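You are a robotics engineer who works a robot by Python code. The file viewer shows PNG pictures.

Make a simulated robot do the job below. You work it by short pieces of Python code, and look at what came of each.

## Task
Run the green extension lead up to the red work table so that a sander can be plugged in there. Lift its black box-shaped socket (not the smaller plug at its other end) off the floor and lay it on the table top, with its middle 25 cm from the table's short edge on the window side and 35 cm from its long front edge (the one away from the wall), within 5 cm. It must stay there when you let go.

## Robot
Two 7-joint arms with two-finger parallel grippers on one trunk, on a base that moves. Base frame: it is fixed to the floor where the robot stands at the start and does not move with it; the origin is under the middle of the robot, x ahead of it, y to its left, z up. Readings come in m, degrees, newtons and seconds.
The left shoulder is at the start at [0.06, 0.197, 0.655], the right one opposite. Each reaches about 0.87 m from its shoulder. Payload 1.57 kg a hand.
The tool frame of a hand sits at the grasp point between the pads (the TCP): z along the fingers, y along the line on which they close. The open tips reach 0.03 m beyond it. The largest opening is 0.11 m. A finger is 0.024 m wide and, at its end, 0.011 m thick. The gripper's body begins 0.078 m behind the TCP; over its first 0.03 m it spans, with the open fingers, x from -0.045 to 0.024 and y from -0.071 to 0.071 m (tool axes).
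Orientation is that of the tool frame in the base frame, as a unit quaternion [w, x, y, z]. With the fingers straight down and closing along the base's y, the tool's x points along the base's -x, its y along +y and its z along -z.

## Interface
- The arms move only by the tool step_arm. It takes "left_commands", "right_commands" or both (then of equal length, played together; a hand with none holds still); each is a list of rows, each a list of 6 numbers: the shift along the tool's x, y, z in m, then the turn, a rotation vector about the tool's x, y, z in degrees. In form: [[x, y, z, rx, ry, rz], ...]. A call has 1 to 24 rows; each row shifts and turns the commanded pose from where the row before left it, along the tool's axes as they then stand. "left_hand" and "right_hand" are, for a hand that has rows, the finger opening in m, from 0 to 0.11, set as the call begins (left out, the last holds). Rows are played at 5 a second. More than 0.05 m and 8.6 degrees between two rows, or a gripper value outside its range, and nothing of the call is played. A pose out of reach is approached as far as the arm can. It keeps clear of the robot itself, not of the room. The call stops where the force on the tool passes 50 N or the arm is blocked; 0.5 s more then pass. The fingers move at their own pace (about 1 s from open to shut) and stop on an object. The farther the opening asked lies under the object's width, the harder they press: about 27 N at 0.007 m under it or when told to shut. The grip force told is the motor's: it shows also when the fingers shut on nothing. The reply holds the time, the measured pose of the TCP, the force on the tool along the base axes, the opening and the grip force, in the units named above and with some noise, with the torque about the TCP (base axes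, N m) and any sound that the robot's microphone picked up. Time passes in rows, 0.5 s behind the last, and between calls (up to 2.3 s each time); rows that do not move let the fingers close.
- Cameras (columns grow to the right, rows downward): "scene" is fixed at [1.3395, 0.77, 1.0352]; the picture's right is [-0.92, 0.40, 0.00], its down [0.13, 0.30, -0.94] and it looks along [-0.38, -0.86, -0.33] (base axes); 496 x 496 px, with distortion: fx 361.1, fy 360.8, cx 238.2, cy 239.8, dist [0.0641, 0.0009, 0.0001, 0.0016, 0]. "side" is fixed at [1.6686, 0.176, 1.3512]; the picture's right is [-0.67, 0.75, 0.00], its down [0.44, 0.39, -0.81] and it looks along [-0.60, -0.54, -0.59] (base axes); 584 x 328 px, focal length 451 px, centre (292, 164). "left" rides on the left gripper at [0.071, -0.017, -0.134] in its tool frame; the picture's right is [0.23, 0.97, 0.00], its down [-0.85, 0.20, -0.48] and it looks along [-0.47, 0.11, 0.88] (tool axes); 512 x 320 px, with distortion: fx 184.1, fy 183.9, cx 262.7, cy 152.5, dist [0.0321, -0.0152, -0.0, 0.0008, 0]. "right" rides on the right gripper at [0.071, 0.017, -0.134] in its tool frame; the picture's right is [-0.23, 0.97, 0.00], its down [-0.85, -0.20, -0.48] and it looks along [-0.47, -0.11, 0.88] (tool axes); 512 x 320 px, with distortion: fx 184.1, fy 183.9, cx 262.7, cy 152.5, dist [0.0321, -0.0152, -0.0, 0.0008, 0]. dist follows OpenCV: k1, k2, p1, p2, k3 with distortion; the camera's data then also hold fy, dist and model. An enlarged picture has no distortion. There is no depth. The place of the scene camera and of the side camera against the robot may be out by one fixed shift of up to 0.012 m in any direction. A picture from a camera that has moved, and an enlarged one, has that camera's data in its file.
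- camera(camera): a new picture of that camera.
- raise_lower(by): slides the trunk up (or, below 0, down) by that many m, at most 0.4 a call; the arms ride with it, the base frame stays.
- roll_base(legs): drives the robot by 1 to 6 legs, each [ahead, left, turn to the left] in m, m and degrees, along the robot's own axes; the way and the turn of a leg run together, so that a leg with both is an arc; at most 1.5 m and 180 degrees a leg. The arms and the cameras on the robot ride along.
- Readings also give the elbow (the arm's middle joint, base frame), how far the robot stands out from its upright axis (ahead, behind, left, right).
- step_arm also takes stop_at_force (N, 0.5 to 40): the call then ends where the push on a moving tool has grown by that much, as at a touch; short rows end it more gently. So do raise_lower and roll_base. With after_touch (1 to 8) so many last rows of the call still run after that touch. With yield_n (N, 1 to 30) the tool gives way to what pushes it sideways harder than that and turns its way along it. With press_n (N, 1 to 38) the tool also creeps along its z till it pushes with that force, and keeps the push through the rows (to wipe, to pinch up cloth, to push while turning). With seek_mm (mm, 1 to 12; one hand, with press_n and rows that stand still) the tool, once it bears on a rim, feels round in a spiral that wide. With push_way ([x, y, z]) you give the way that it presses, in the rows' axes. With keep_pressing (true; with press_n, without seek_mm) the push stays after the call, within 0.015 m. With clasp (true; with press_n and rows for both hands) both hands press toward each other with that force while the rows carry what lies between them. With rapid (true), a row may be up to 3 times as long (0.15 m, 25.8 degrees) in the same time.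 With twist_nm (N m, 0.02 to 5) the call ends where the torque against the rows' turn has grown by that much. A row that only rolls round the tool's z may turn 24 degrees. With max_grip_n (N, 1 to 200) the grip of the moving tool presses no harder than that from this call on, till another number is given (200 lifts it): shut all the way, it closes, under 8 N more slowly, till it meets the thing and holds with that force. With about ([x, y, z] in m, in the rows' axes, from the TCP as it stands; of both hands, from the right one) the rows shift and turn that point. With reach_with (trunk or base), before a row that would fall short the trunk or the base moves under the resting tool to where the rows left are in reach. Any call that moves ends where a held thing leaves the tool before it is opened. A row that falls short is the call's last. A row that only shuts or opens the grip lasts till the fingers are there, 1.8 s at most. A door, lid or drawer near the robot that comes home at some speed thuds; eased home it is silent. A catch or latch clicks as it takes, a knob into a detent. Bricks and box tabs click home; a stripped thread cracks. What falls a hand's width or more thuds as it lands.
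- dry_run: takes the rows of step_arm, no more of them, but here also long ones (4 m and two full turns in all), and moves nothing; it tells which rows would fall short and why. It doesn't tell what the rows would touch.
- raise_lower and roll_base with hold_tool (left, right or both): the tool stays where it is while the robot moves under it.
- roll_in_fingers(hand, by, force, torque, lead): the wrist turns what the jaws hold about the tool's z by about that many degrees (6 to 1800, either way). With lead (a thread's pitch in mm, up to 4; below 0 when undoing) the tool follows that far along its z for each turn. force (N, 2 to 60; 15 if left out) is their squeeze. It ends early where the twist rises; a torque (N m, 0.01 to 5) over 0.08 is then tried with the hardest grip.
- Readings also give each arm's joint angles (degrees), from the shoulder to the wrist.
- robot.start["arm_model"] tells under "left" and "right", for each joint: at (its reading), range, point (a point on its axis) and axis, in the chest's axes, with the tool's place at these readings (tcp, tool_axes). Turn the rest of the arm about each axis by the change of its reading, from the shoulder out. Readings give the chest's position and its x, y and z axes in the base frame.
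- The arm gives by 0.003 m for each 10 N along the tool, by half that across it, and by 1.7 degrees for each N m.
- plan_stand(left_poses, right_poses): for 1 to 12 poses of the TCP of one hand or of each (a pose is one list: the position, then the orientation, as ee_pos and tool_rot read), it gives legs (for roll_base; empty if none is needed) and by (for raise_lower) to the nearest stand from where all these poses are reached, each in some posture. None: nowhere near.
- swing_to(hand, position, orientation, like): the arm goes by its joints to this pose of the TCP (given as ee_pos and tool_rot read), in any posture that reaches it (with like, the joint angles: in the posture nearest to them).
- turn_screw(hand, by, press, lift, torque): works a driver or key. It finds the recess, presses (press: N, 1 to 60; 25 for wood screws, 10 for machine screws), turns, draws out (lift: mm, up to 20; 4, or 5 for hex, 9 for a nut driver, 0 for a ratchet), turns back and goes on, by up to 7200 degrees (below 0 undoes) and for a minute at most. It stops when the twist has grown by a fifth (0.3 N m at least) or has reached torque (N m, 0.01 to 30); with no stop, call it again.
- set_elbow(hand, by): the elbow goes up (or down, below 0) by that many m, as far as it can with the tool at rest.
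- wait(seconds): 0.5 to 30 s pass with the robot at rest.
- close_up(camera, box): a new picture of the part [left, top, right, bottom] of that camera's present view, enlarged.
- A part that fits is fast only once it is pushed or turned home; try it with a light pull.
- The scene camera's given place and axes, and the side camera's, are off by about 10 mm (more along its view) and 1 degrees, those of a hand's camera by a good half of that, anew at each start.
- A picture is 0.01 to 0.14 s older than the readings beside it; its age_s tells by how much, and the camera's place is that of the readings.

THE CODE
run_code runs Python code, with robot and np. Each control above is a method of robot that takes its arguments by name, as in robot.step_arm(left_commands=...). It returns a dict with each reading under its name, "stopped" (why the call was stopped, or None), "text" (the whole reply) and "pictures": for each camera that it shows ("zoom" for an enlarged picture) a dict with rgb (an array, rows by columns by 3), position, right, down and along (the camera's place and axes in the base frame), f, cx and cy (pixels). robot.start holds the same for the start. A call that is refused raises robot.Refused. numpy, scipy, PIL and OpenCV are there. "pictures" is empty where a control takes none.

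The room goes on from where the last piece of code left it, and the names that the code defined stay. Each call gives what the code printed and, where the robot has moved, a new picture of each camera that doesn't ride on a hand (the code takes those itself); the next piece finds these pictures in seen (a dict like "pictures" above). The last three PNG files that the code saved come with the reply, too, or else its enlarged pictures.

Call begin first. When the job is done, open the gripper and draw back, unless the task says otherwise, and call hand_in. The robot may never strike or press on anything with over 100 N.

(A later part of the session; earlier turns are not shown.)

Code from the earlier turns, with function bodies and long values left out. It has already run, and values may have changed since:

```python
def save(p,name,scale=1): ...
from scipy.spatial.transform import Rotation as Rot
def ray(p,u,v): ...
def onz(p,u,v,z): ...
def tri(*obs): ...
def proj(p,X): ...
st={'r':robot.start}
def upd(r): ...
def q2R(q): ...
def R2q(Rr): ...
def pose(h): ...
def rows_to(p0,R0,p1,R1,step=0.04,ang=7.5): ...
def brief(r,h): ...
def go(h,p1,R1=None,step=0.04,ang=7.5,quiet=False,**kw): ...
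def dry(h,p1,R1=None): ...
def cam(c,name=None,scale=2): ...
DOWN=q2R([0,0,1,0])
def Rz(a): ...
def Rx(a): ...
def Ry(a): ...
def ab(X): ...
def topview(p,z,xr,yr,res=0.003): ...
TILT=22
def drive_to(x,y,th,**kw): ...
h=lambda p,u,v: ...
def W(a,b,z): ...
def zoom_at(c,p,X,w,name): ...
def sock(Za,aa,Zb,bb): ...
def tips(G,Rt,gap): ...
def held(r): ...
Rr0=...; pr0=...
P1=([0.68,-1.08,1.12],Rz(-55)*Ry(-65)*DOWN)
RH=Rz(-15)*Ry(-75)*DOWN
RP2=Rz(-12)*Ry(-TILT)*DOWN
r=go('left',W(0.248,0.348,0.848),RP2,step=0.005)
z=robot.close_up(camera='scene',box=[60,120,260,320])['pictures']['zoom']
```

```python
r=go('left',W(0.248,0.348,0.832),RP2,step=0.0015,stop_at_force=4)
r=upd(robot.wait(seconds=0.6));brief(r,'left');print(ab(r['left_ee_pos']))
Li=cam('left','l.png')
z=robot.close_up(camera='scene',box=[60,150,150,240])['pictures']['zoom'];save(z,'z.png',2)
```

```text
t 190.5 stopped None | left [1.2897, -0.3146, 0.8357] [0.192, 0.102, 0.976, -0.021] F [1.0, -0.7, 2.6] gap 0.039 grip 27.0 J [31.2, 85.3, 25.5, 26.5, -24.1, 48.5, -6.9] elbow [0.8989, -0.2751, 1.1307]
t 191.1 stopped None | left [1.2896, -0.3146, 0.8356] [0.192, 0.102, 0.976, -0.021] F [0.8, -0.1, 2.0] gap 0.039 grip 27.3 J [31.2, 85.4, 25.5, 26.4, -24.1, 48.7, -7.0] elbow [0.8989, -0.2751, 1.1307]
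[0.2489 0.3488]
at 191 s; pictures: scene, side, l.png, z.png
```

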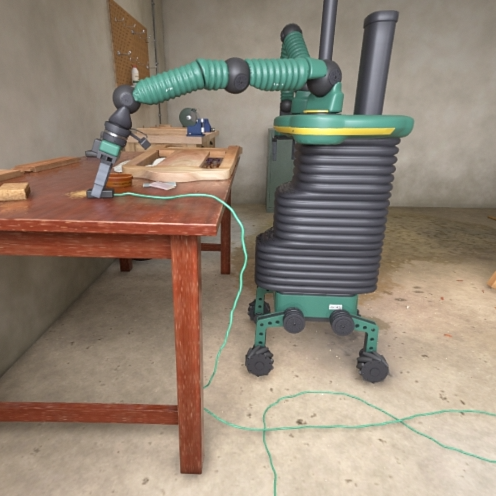

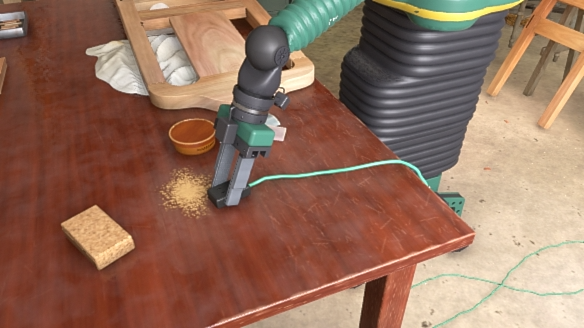

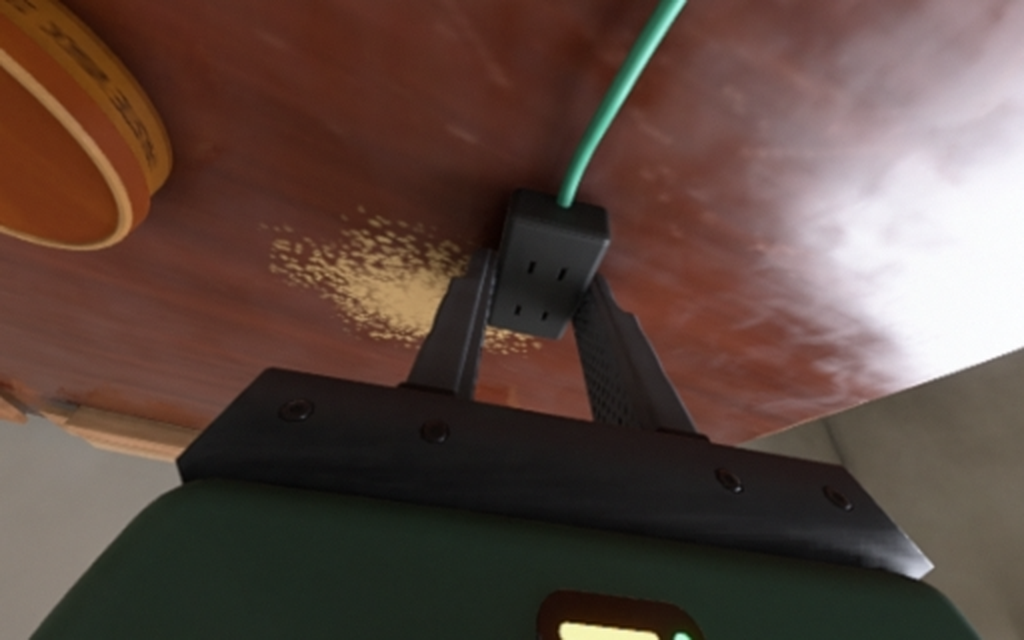

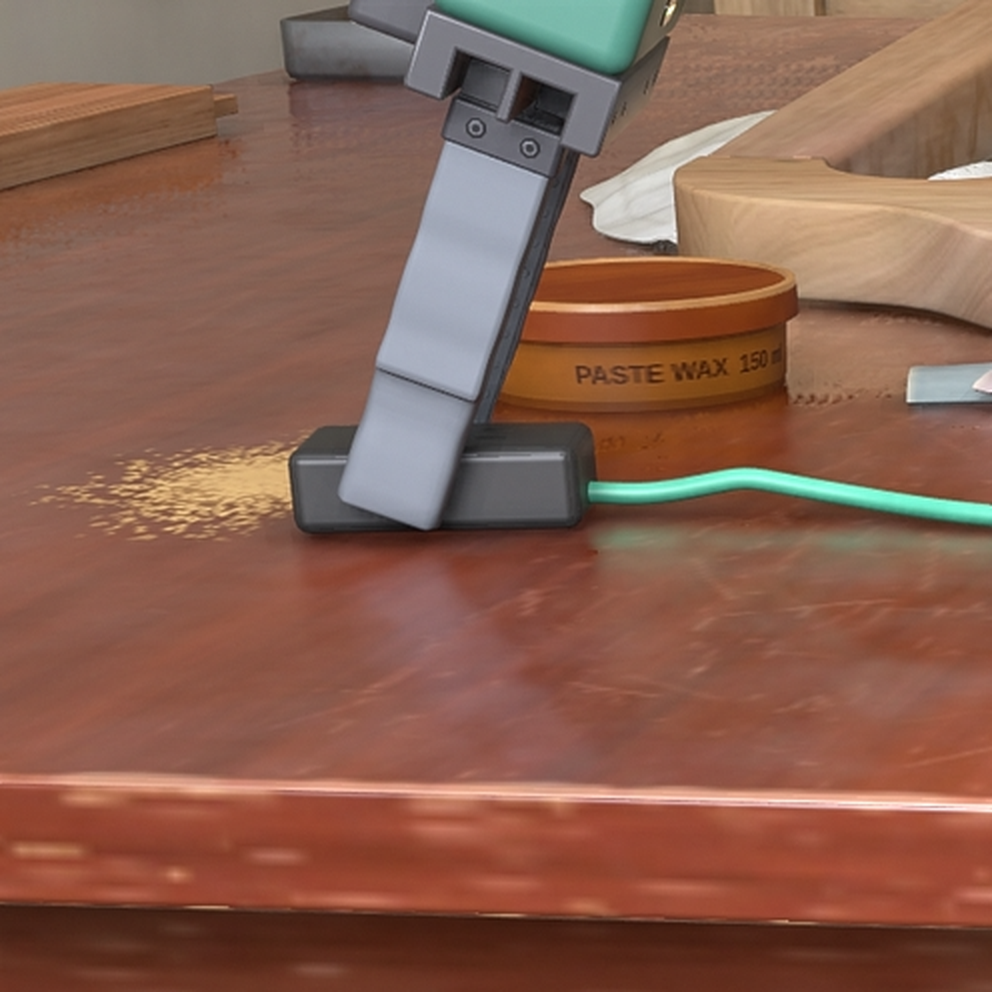

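```python
p,Rc=pose('left')
r=go('left',p+[0,0,0.0015],Rc,step=0.002)
r=upd(robot.step_arm(left_commands=[[0]*6]*4,left_hand=0.044));brief(r,'left')
Lj=cam('left','l.png')
r=upd(robot.wait(seconds=2));brief(r,'left')
Lk=cam('left');Zk=zoom_at('left',Lk,pose('left')[0]+[0,0,-0.01],160,'z2.png')
z=robot.close_up(camera='scene',box=[60,150,150,240])['pictures']['zoom'];save(z,'z.png',2)
```

```text
t 192.3 stopped None | left [1.2901, -0.3142, 0.835] [0.192, 0.103, 0.976, -0.02] F [0.7, 0.7, -0.5] gap 0.039 grip 27.1 J [30.9, 85.9, 25.6, 25.1, -24.0, 49.3, -7.4] elbow [0.8949, -0.2764, 1.1307]
t 193.6 stopped None | left [1.2899, -0.3134, 0.8343] [0.191, 0.103, 0.976, -0.019] F [-0.1, 0.4, -0.3] gap 0.0459 grip 4.8 J [30.8, 86.2, 25.6, 24.6, -24.0, 49.5, -7.4] elbow [0.894, -0.2786, 1.1329]
t 196.0 stopped None | left [1.2899, -0.3134, 0.8343] [0.191, 0.103, 0.976, -0.019] F [0.2, 0.3, -0.7] gap 0.0458 grip 4.5 J [30.8, 86.2, 25.6, 24.6, -24.0, 49.5, -7.4] elbow [0.894, -0.2786, 1.1329]
at 196 s; pictures: scene, side, l.png, z2.png, z.png
```

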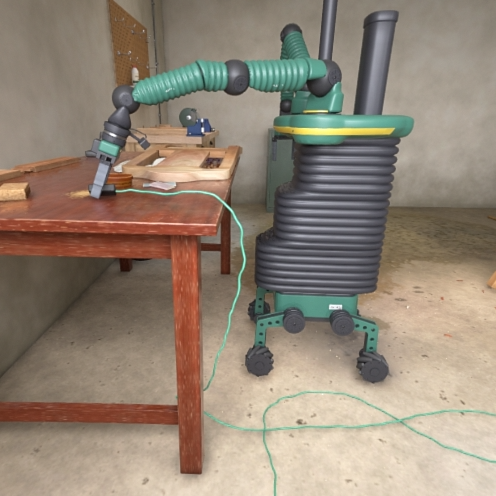

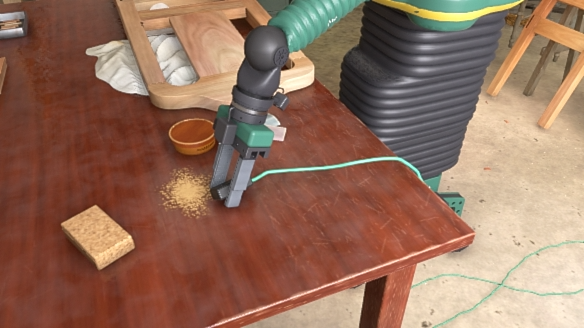

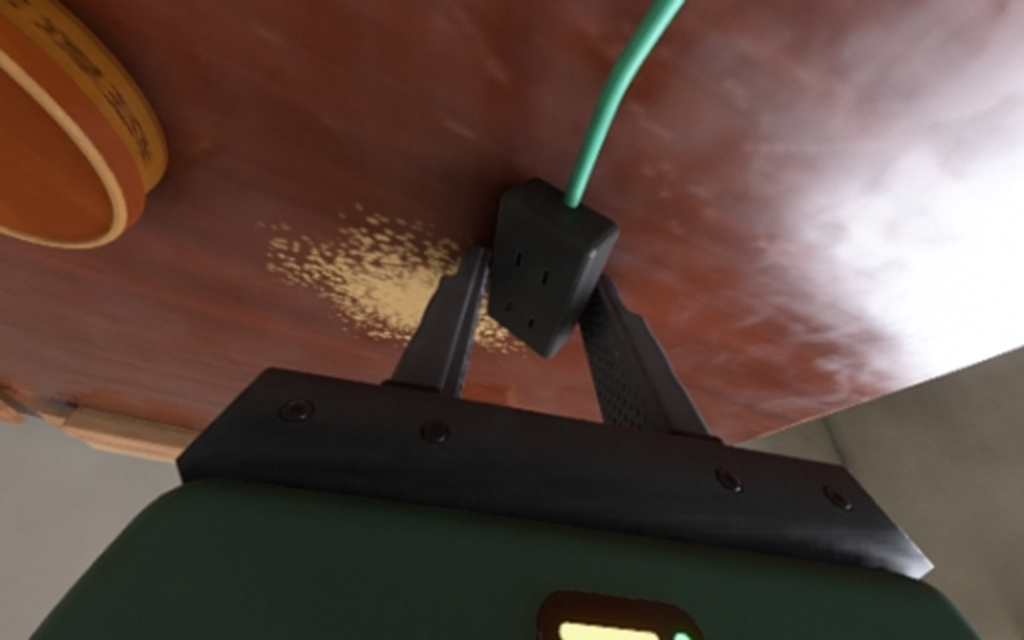

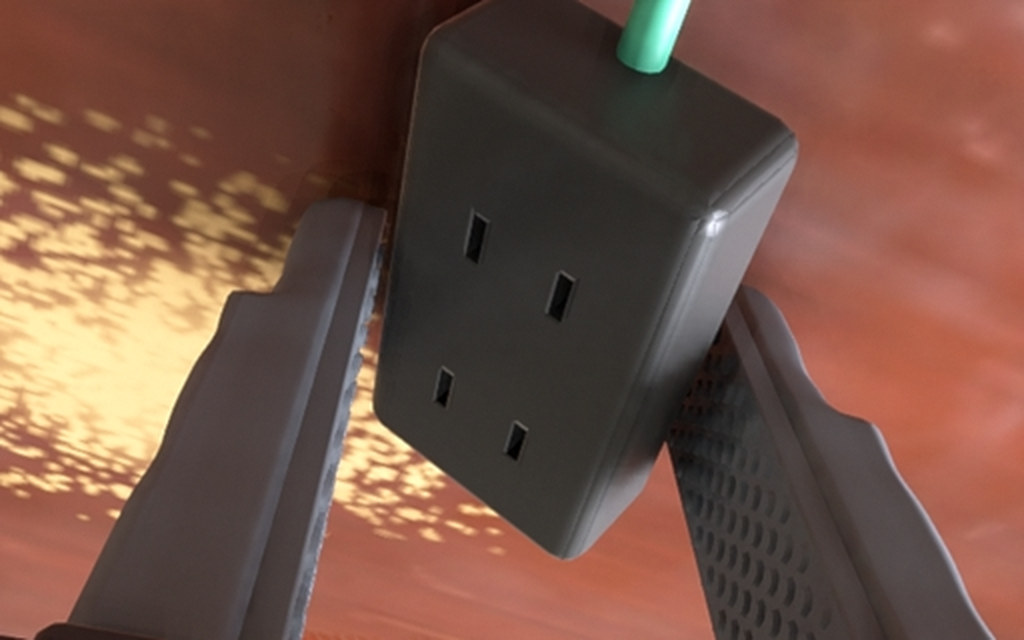

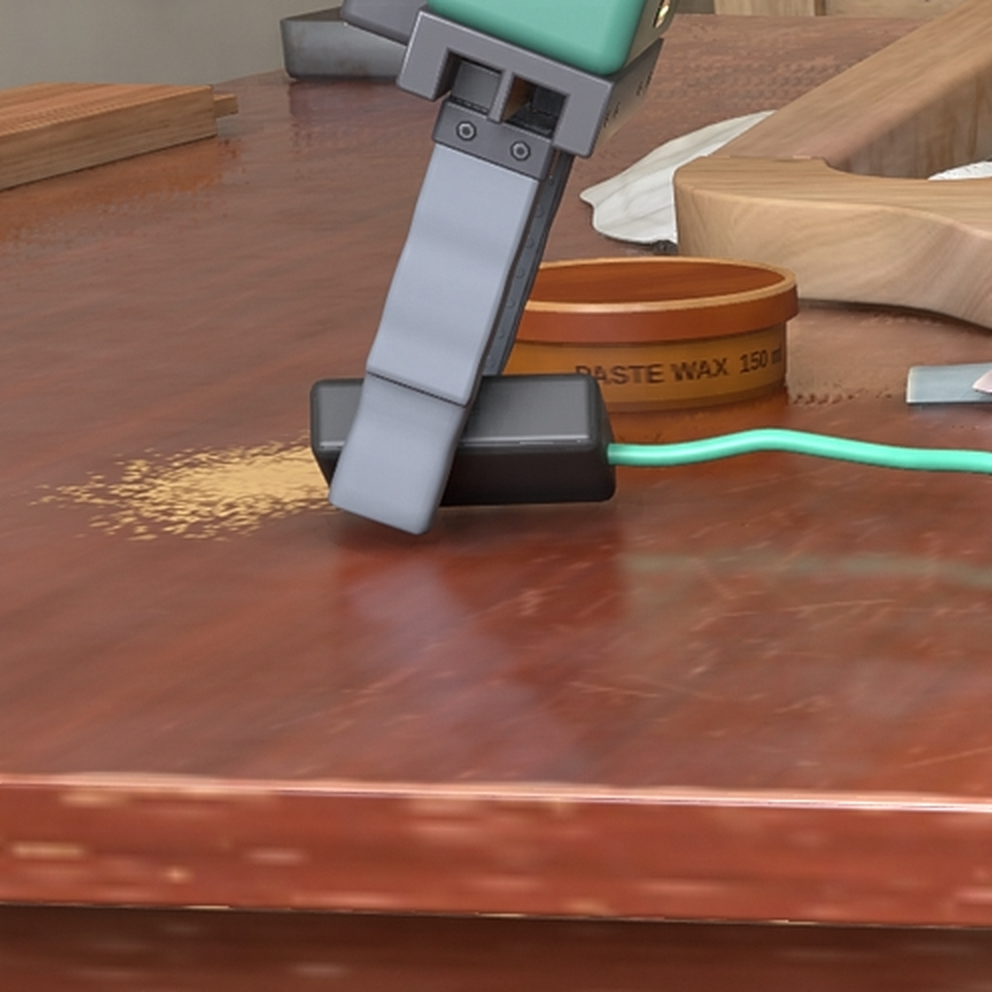

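```python
r=upd(robot.step_arm(left_commands=[[0]*6]*4,left_hand=0.0495));brief(r,'left')
Lj=cam('left','l.png')
r=upd(robot.wait(seconds=1.5));brief(r,'left')
Lk=cam('left','l2.png')
z=robot.close_up(camera='scene',box=[60,120,260,320])['pictures']['zoom'];save(z,'z.png',2)
```

```text
t 196.9 stopped None | left [1.2904, -0.3136, 0.8346] [0.191, 0.103, 0.976, -0.019] F [0.5, -0.1, -0.4] gap 0.0496 grip 0.2 J [30.5, 86.8, 25.7, 23.1, -23.9, 50.3, -7.8] elbow [0.8947, -0.2778, 1.1273]
t 198.8 stopped None | left [1.2904, -0.3136, 0.8346] [0.191, 0.103, 0.976, -0.019] F [0.1, 1.6, 0.7] gap 0.0496 grip 0.0 J [30.5, 86.8, 25.7, 23.1, -23.9, 50.3, -7.8] elbow [0.8947, -0.2778, 1.1273]
at 199 s; pictures: scene, side, l.png, l2.png, z.png
```

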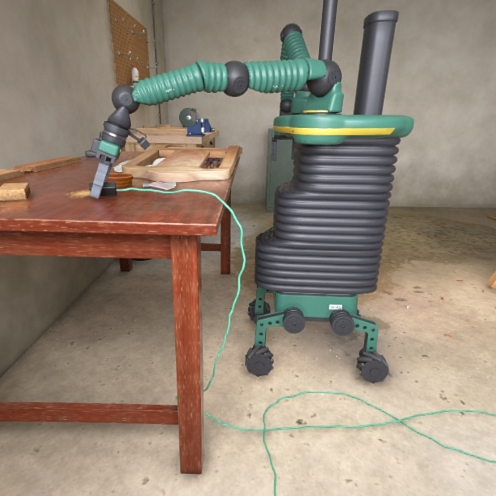

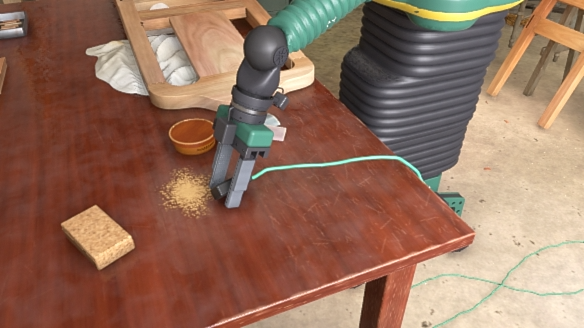

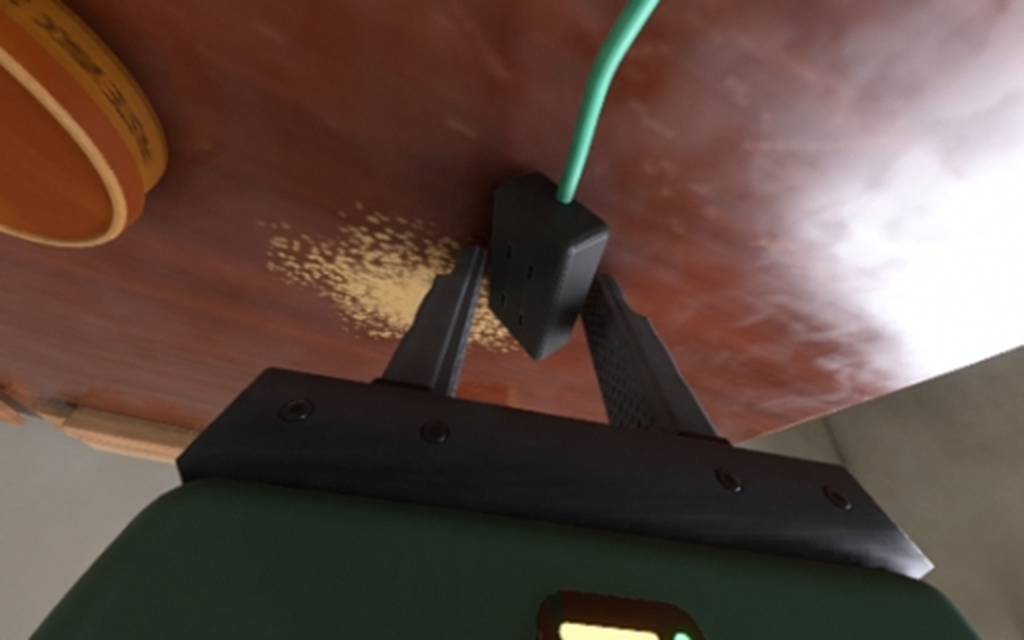

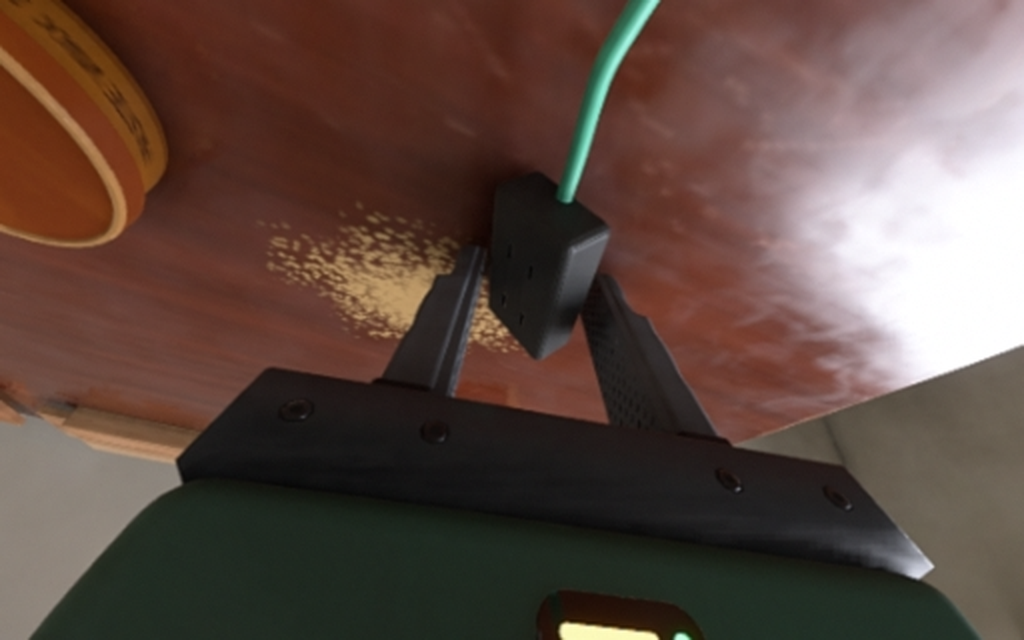

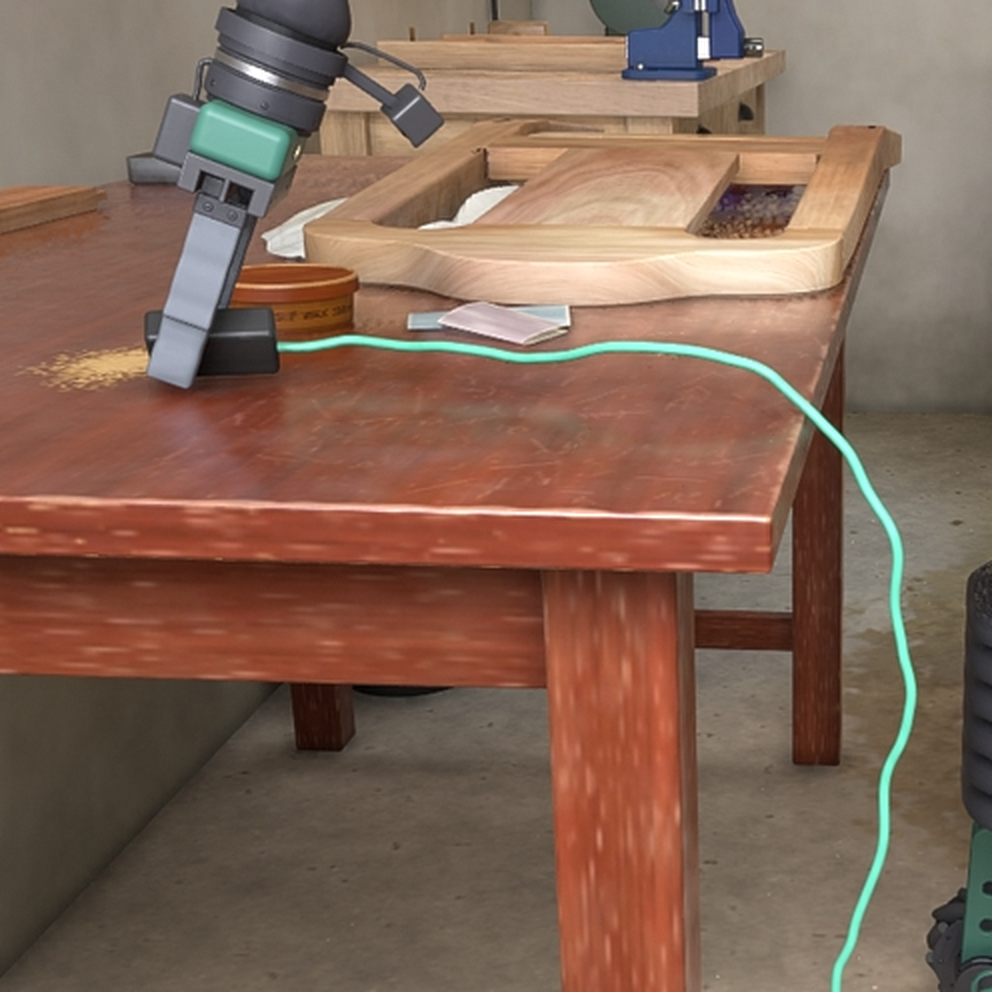

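```python
for i,g in enumerate((0.056,0.064,0.074)):
    r=upd(robot.step_arm(left_commands=[[0]*6]*5,left_hand=g));brief(r,'left')
    Lj=cam('left','l%d.png'%i)
```

```text
t 200.2 stopped None | left [1.2896, -0.314, 0.8355] [0.19, 0.103, 0.976, -0.019] F [-0.3, 0.0, 0.2] gap 0.0557 grip 0.1 J [30.6, 86.5, 25.6, 23.6, -24.0, 50.2, -7.6] elbow [0.8936, -0.2784, 1.1257]
t 201.6 stopped None | left [1.2898, -0.314, 0.8353] [0.189, 0.103, 0.976, -0.019] F [0.4, -0.6, 0.0] gap 0.0639 grip 0.1 J [30.3, 87.0, 25.6, 22.6, -23.9, 50.7, -7.8] elbow [0.8964, -0.2801, 1.1243]
t 203.0 stopped None | left [1.2895, -0.3128, 0.8344] [0.189, 0.103, 0.976, -0.018] F [0.5, -0.1, -0.7] gap 0.0737 grip 0.0 J [30.4, 86.9, 25.6, 22.9, -23.9, 50.6, -7.8] elbow [0.8954, -0.2798, 1.1239]
at 203 s; pictures: scene, side, l0.png, l1.png, l2.png
```

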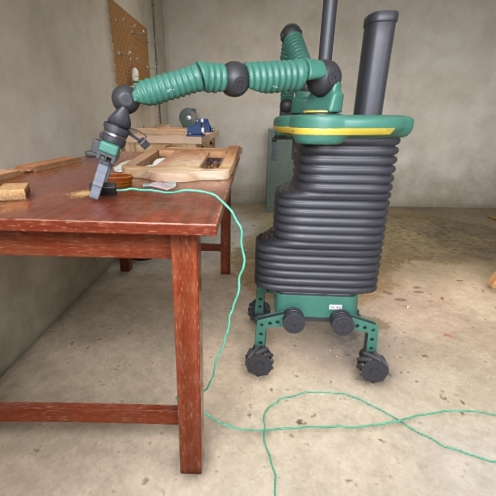

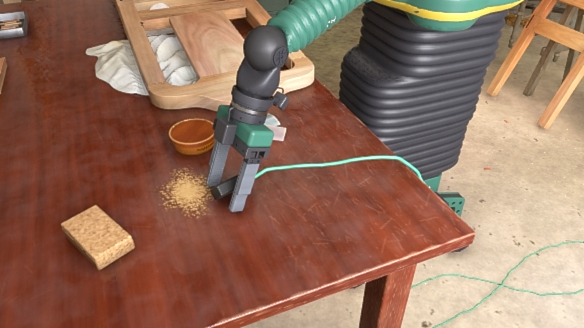

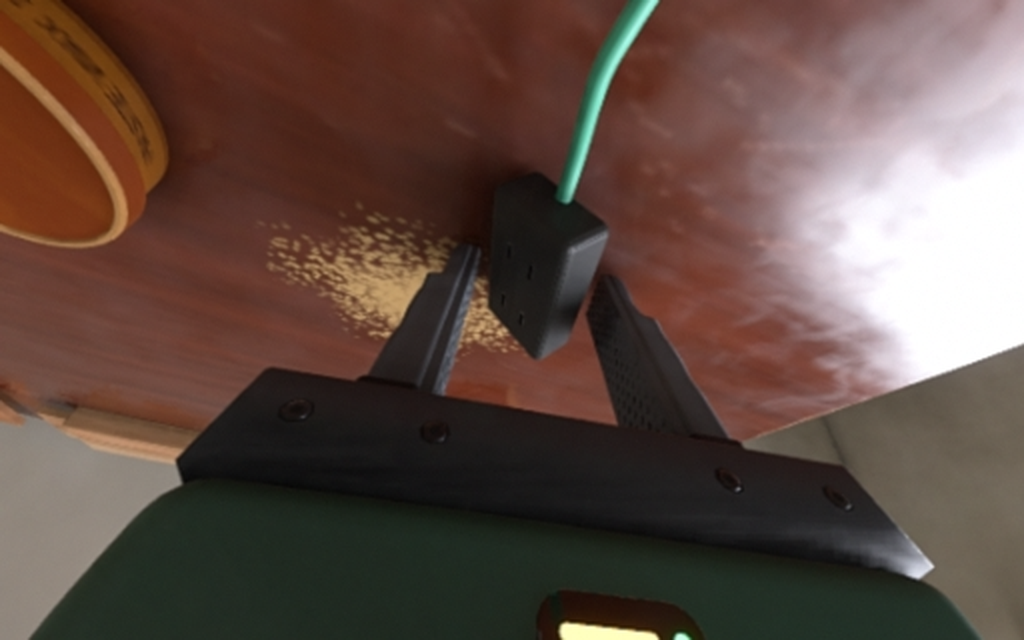

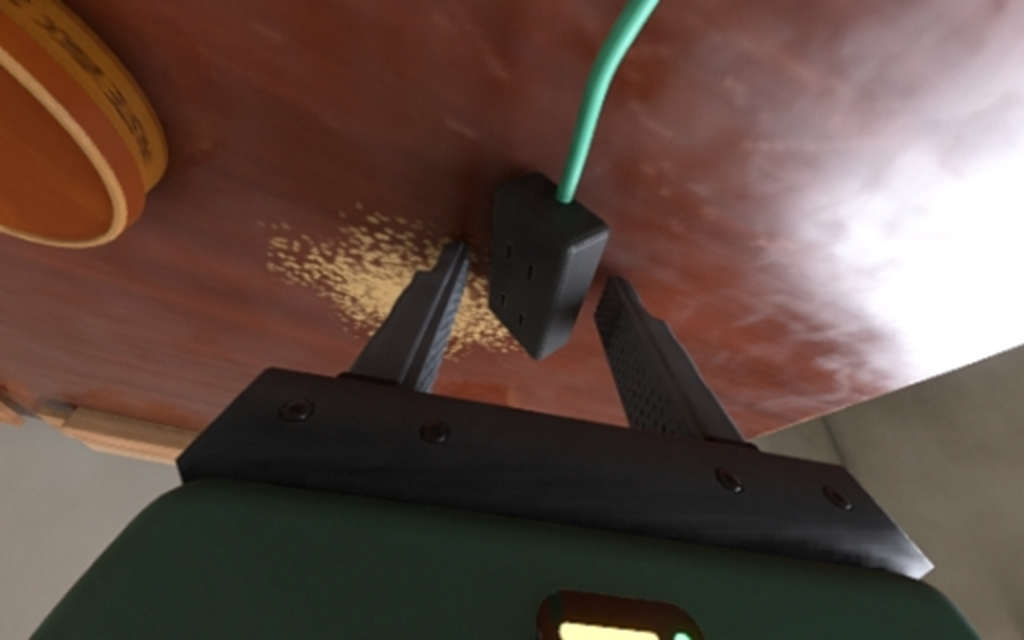

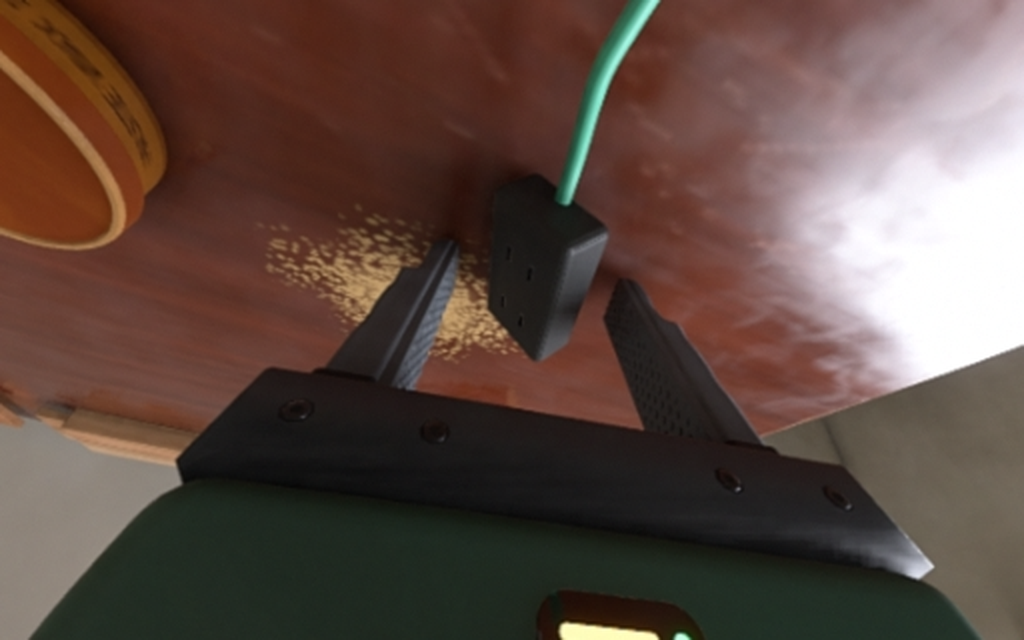

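```python
p,Rc=pose('left')
r=go('left',p+[0,0,0.045],Rc,step=0.01)
Xs=W(0.255,0.34,0.825)
r=go('left',W(0.27,0.33,0.89),Rz(-10)*Rx(12)*Ry(-22)*DOWN,step=0.01,ang=3)
r=upd(robot.wait(seconds=0.5))
La=cam('left');Za=zoom_at('left',La,Xs,160,'z.png')
r=go('left',W(0.32,0.31,0.90),Rz(-10)*Rx(32)*Ry(-22)*DOWN,step=0.01,ang=3)
r=upd(robot.wait(seconds=0.5))
Lb=cam('left');Zb=zoom_at('left',Lb,Xs,160,'z2.png')
z=robot.close_up(camera='scene',box=[150,300,346,496])['pictures']['zoom'];save(z,'z3.png',2)
```

```text
t 204.4 stopped None | left [1.2891, -0.3153, 0.8809] [0.189, 0.104, 0.976, -0.018] F [-0.5, 0.2, 0.3] gap 0.0737 grip 0.1 J [31.7, 79.3, 25.1, 30.2, -23.6, 51.3, -6.0] elbow [0.8925, -0.2729, 1.1688]
t 205.8 stopped None | left [1.2622, -0.3246, 0.889] [0.201, 0.105, 0.971, 0.081] F [0.7, 0.2, 0.0] gap 0.0737 grip 0.0 J [25.6, 66.4, 12.8, 53.9, -31.4, 39.8, 11.5] elbow [0.8826, -0.2977, 1.2299]
t 208.1 stopped None | left [1.2258, -0.364, 0.9001] [0.207, 0.133, 0.935, 0.254] F [0.9, -0.5, 0.1] gap 0.0737 grip 0.1 J [5.6, 62.4, -4.0, 64.7, -46.1, 43.1, 35.0] elbow [0.8545, -0.3869, 1.2512]
at 209 s; pictures: scene, side, z.png, z2.png, z3.png
```

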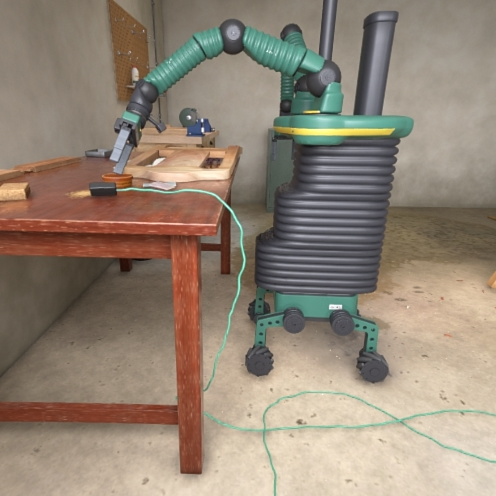

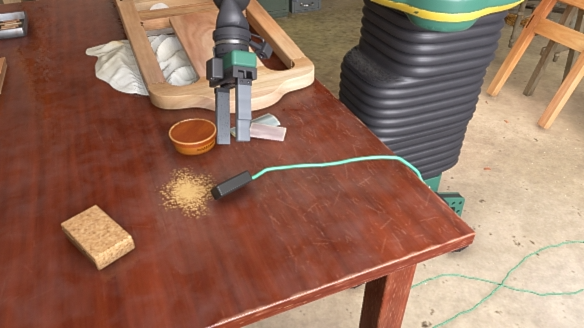

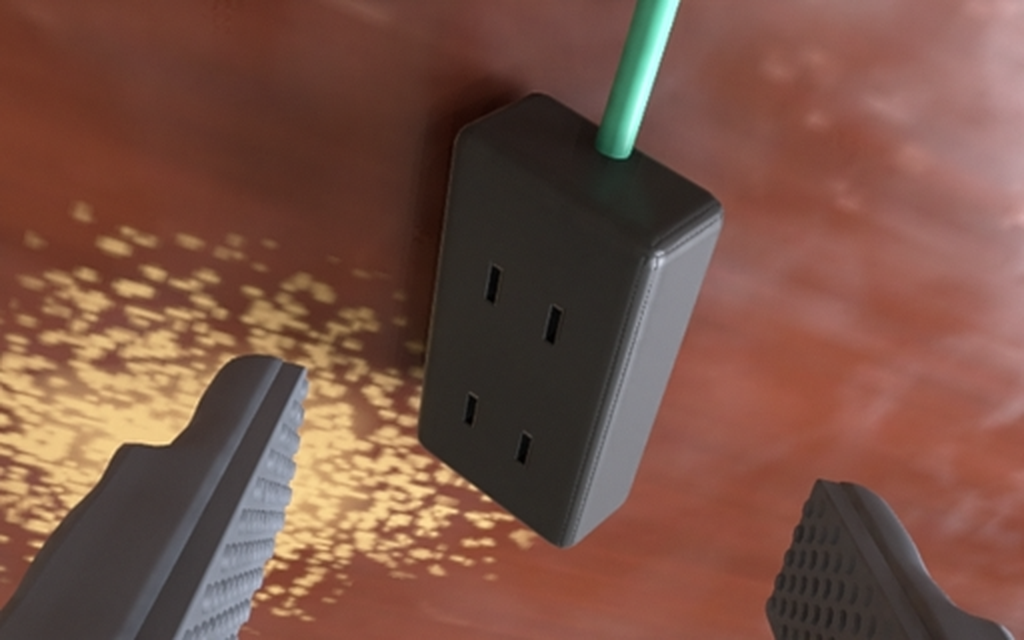

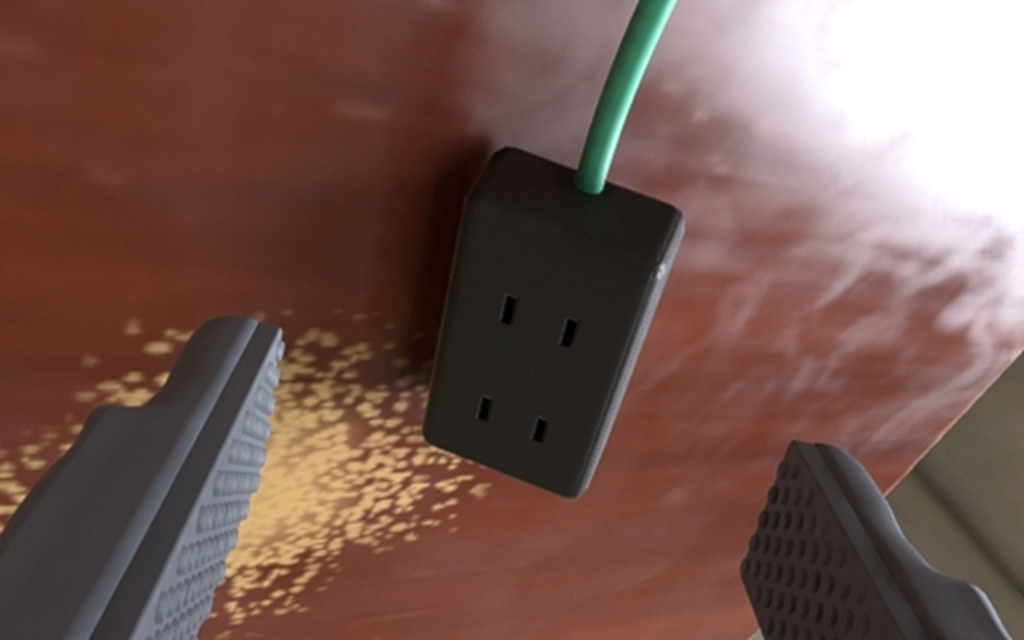

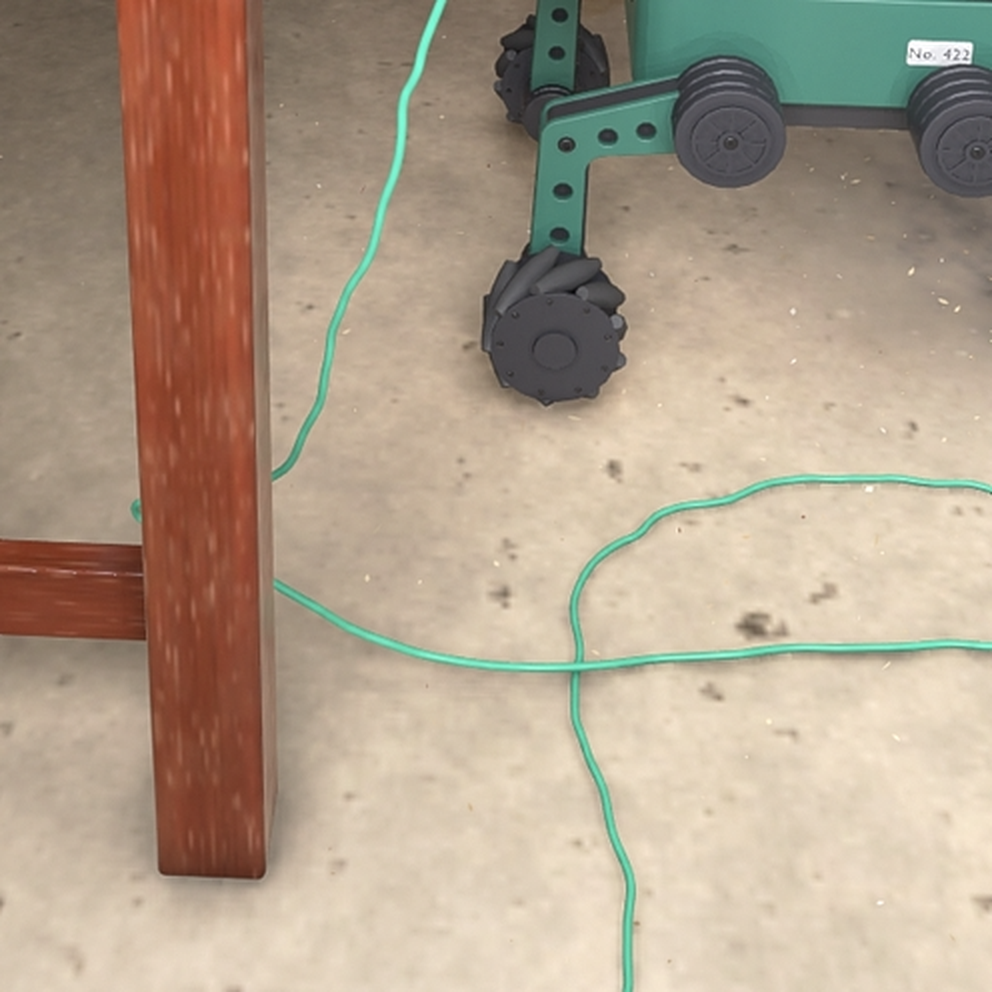

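```python
cs,Rs=sock(Za,[(493,284),(553,325),(470,410),(523,448)],Zb,[(509,310),(569,332),(484,408),(539,430)])
r=upd(robot.wait(seconds=20))
Lc=cam('left');Zc=zoom_at('left',Lc,Xs,160,'z2.png')
AM=robot.start['arm_model']['left']
def fk(q,rr=None):
    rr=rr or st['r'];Rt=np.eye(3);t=np.zeros(3);pts=[]
    for i in range(7):
        a=np.array(AM['axis'][i]);pt=np.array(AM['point'][i]);pts.append(Rt@pt+t)
        Ri=Rot.from_rotvec(a/np.linalg.norm(a)*np.radians(q[i]-AM['at'][i])).as_matrix()
        t=Rt@(pt-Ri@pt)+t;Rt=Rt@Ri
    A=np.array(rr['chest axes']).T;c=np.array(rr['chest position'])
    return c+A@(Rt@np.array(AM['tcp'])+t),Rot.from_matrix(A@Rt@np.array(AM['tool_axes']).T),[c+A@x for x in pts]
q=st['r']['left_joint angles'];P,Rq,_=fk(q);print(P,R2q(Rq),pose('left')[0],st['r']['left_tool_rot'])
q2=np.array(q)+[0,0,0,0,180,-2*q[5],180];P,Rq,_=fk(q2);print(P,R2q(Rq))
for j in (4,6):
    q3=np.array(q);q3[j]+=5;print(j,(fk(q3)[1]*fk(q)[1].inv()).as_rotvec(degrees=True))
```

```text
[0.0014, 0.0013, 0.0013, 0.0015]
spacing 0.028783838018180186 0.012646104175130691
centre [ 1.2821 -0.311   0.8276] ab [0.2488 0.3405] yaw,pitch,roll [-7.0013  0.8931 46.9745]
[ 1.2253 -0.3632  0.9017] [0.20631306434130878, 0.13211316718700405, 0.9359412234636215, 0.25297244268761154] [ 1.2259 -0.3641  0.8999] [0.206, 0.132, 0.936, 0.254]
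[ 1.2255 -0.3632  0.9017] [0.20628994240684584, 0.1320584380232937, 0.9359415828158603, 0.25301854114821415]
4 [-3.8467  1.1034  2.9976]
6 [-2.2652 -2.0951  3.9344]
at 229 s; pictures: scene, side, z2.png
```

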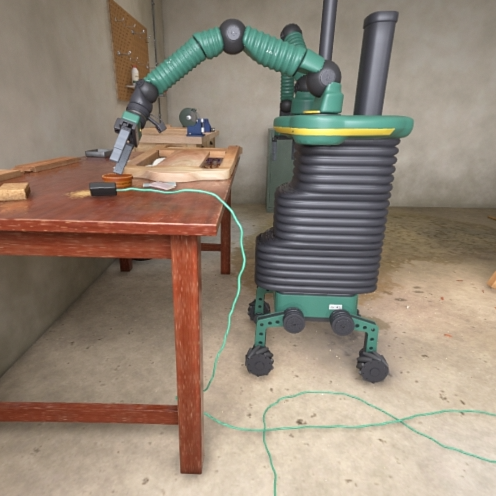

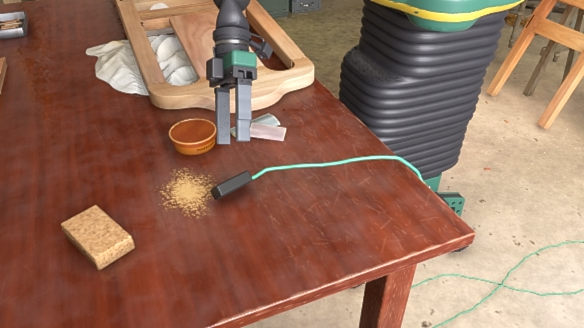

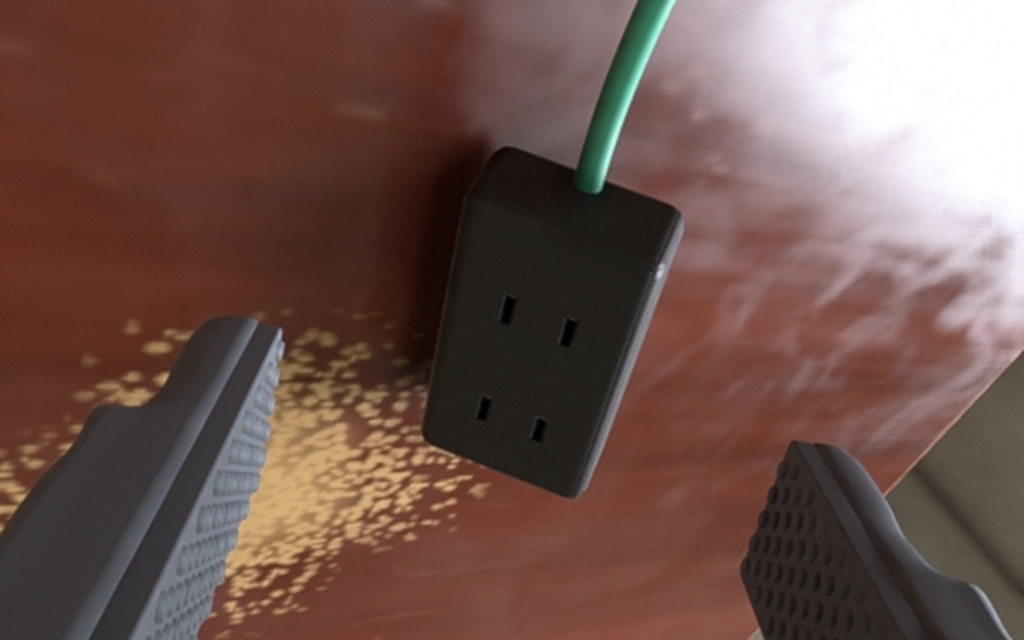

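```python
RG3=Rz(-7.5)*Ry(-TILT)*DOWN
G3=np.array([cs[0],cs[1],0.8345])+Rz(-7.5).apply([-0.003,-0.002,0])
r=go('left',G3+[0,0,0.055],RG3,step=0.01,ang=3,left_hand=0.066)
r=go('left',G3+[0,0,0.012],RG3,step=0.006)
r=go('left',G3+[0,0,-0.001],RG3,step=0.002,stop_at_force=4)
Ld=cam('left','l.png')
z=robot.close_up(camera='scene',box=[60,150,150,240])['pictures']['zoom'];save(z,'z.png',2)
```

```text
t 231.2 stopped None | left [1.2806, -0.3106, 0.8901] [0.19, 0.067, 0.979, -0.012] F [0.7, 1.0, -0.1] gap 0.0655 grip 0.1 J [32.9, 73.0, 22.9, 41.0, -24.2, 47.0, 1.5] elbow [0.8873, -0.2677, 1.1989]
t 233.0 stopped None | left [1.2787, -0.315, 0.8466] [0.191, 0.064, 0.98, -0.011] F [-0.4, -0.6, 0.6] gap 0.0655 grip 0.0 J [31.9, 77.6, 21.6, 39.8, -24.4, 43.3, 2.4] elbow [0.892, -0.2693, 1.1727]
t 234.8 stopped None | left [1.2789, -0.3114, 0.8344] [0.188, 0.063, 0.98, -0.014] F [0.2, -0.3, -0.6] gap 0.0655 grip 0.1 J [31.9, 79.9, 21.9, 37.4, -24.1, 43.6, 1.3] elbow [0.8941, -0.2665, 1.1642]
at 235 s; pictures: scene, side, l.png, z.png
```

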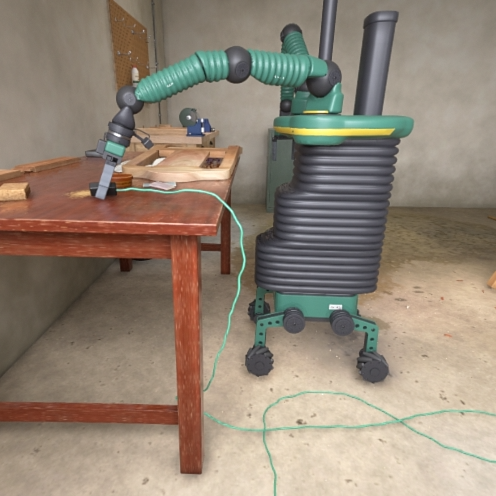

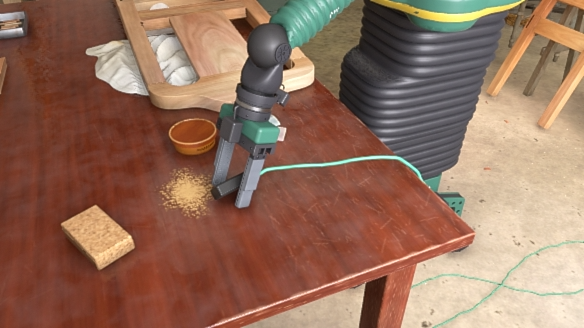

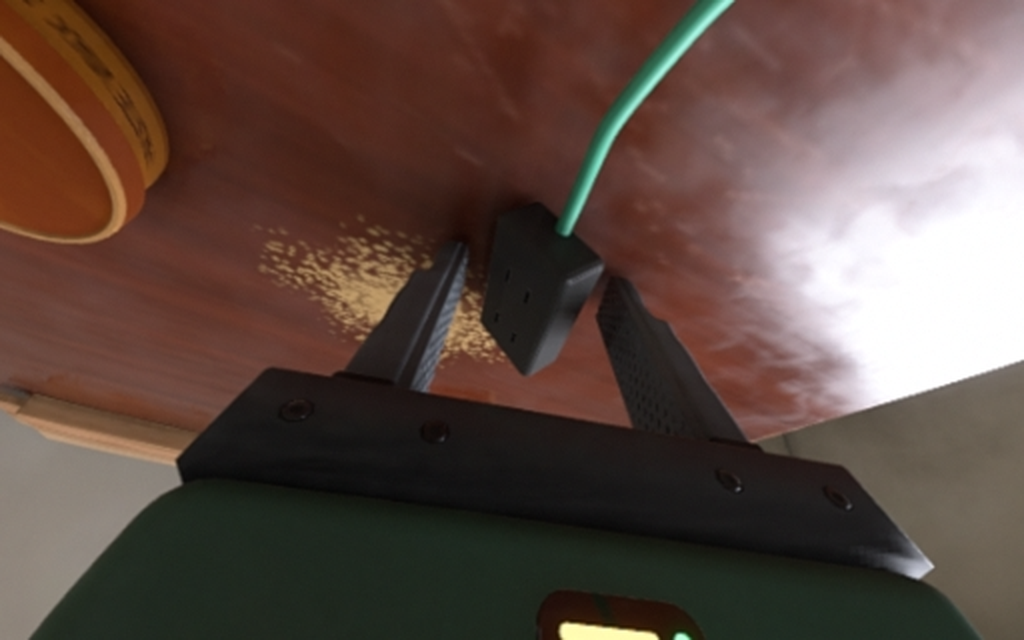

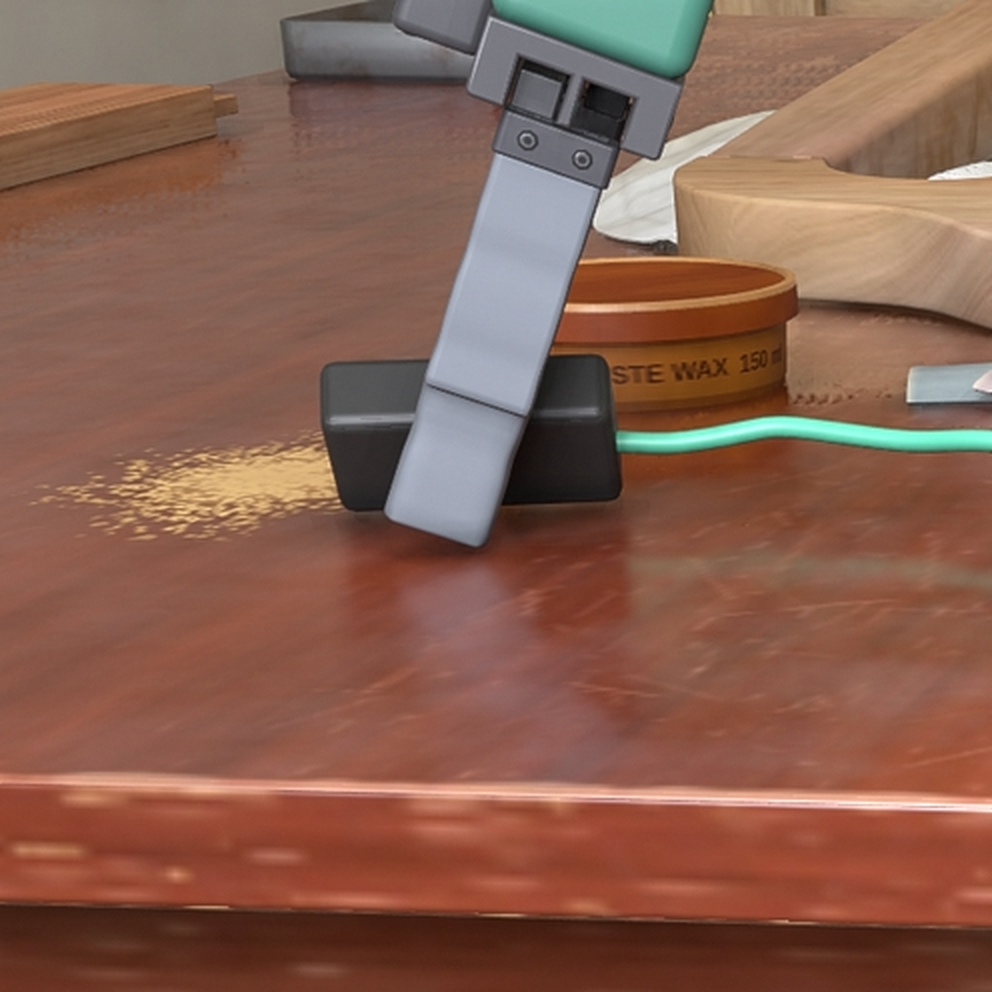

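```python
r=upd(robot.step_arm(left_commands=[[0]*6]*6,left_hand=0.0,max_grip_n=15));brief(r,'left')
Le=cam('left','l.png')
for i in range(3):
    r=upd(robot.wait(seconds=3));print(r['t'],r['left_finger_gap'],r['left_grip_force'],r['left_force'])
Lf=cam('left','l2.png')
z=robot.close_up(camera='scene',box=[60,150,150,240])['pictures']['zoom'];save(z,'z.png',2)
```

```text
t 237.4 stopped None | left [1.2787, -0.3117, 0.8347] [0.191, 0.063, 0.98, -0.013] F [0.1, 0.4, 1.7] gap 0.0421 grip 12.6 J [31.9, 79.7, 21.8, 37.9, -24.1, 43.1, 1.5] elbow [0.8933, -0.2692, 1.1607]
240.4 0.0421 13.1 [-0.4, 0.5, 1.2]
243.4 0.0421 12.8 [0.0, -0.4, 0.6]
246.4 0.0421 12.3 [0.1, 0.2, 1.7]
at 246 s; pictures: scene, side, l.png, l2.png, z.png
```

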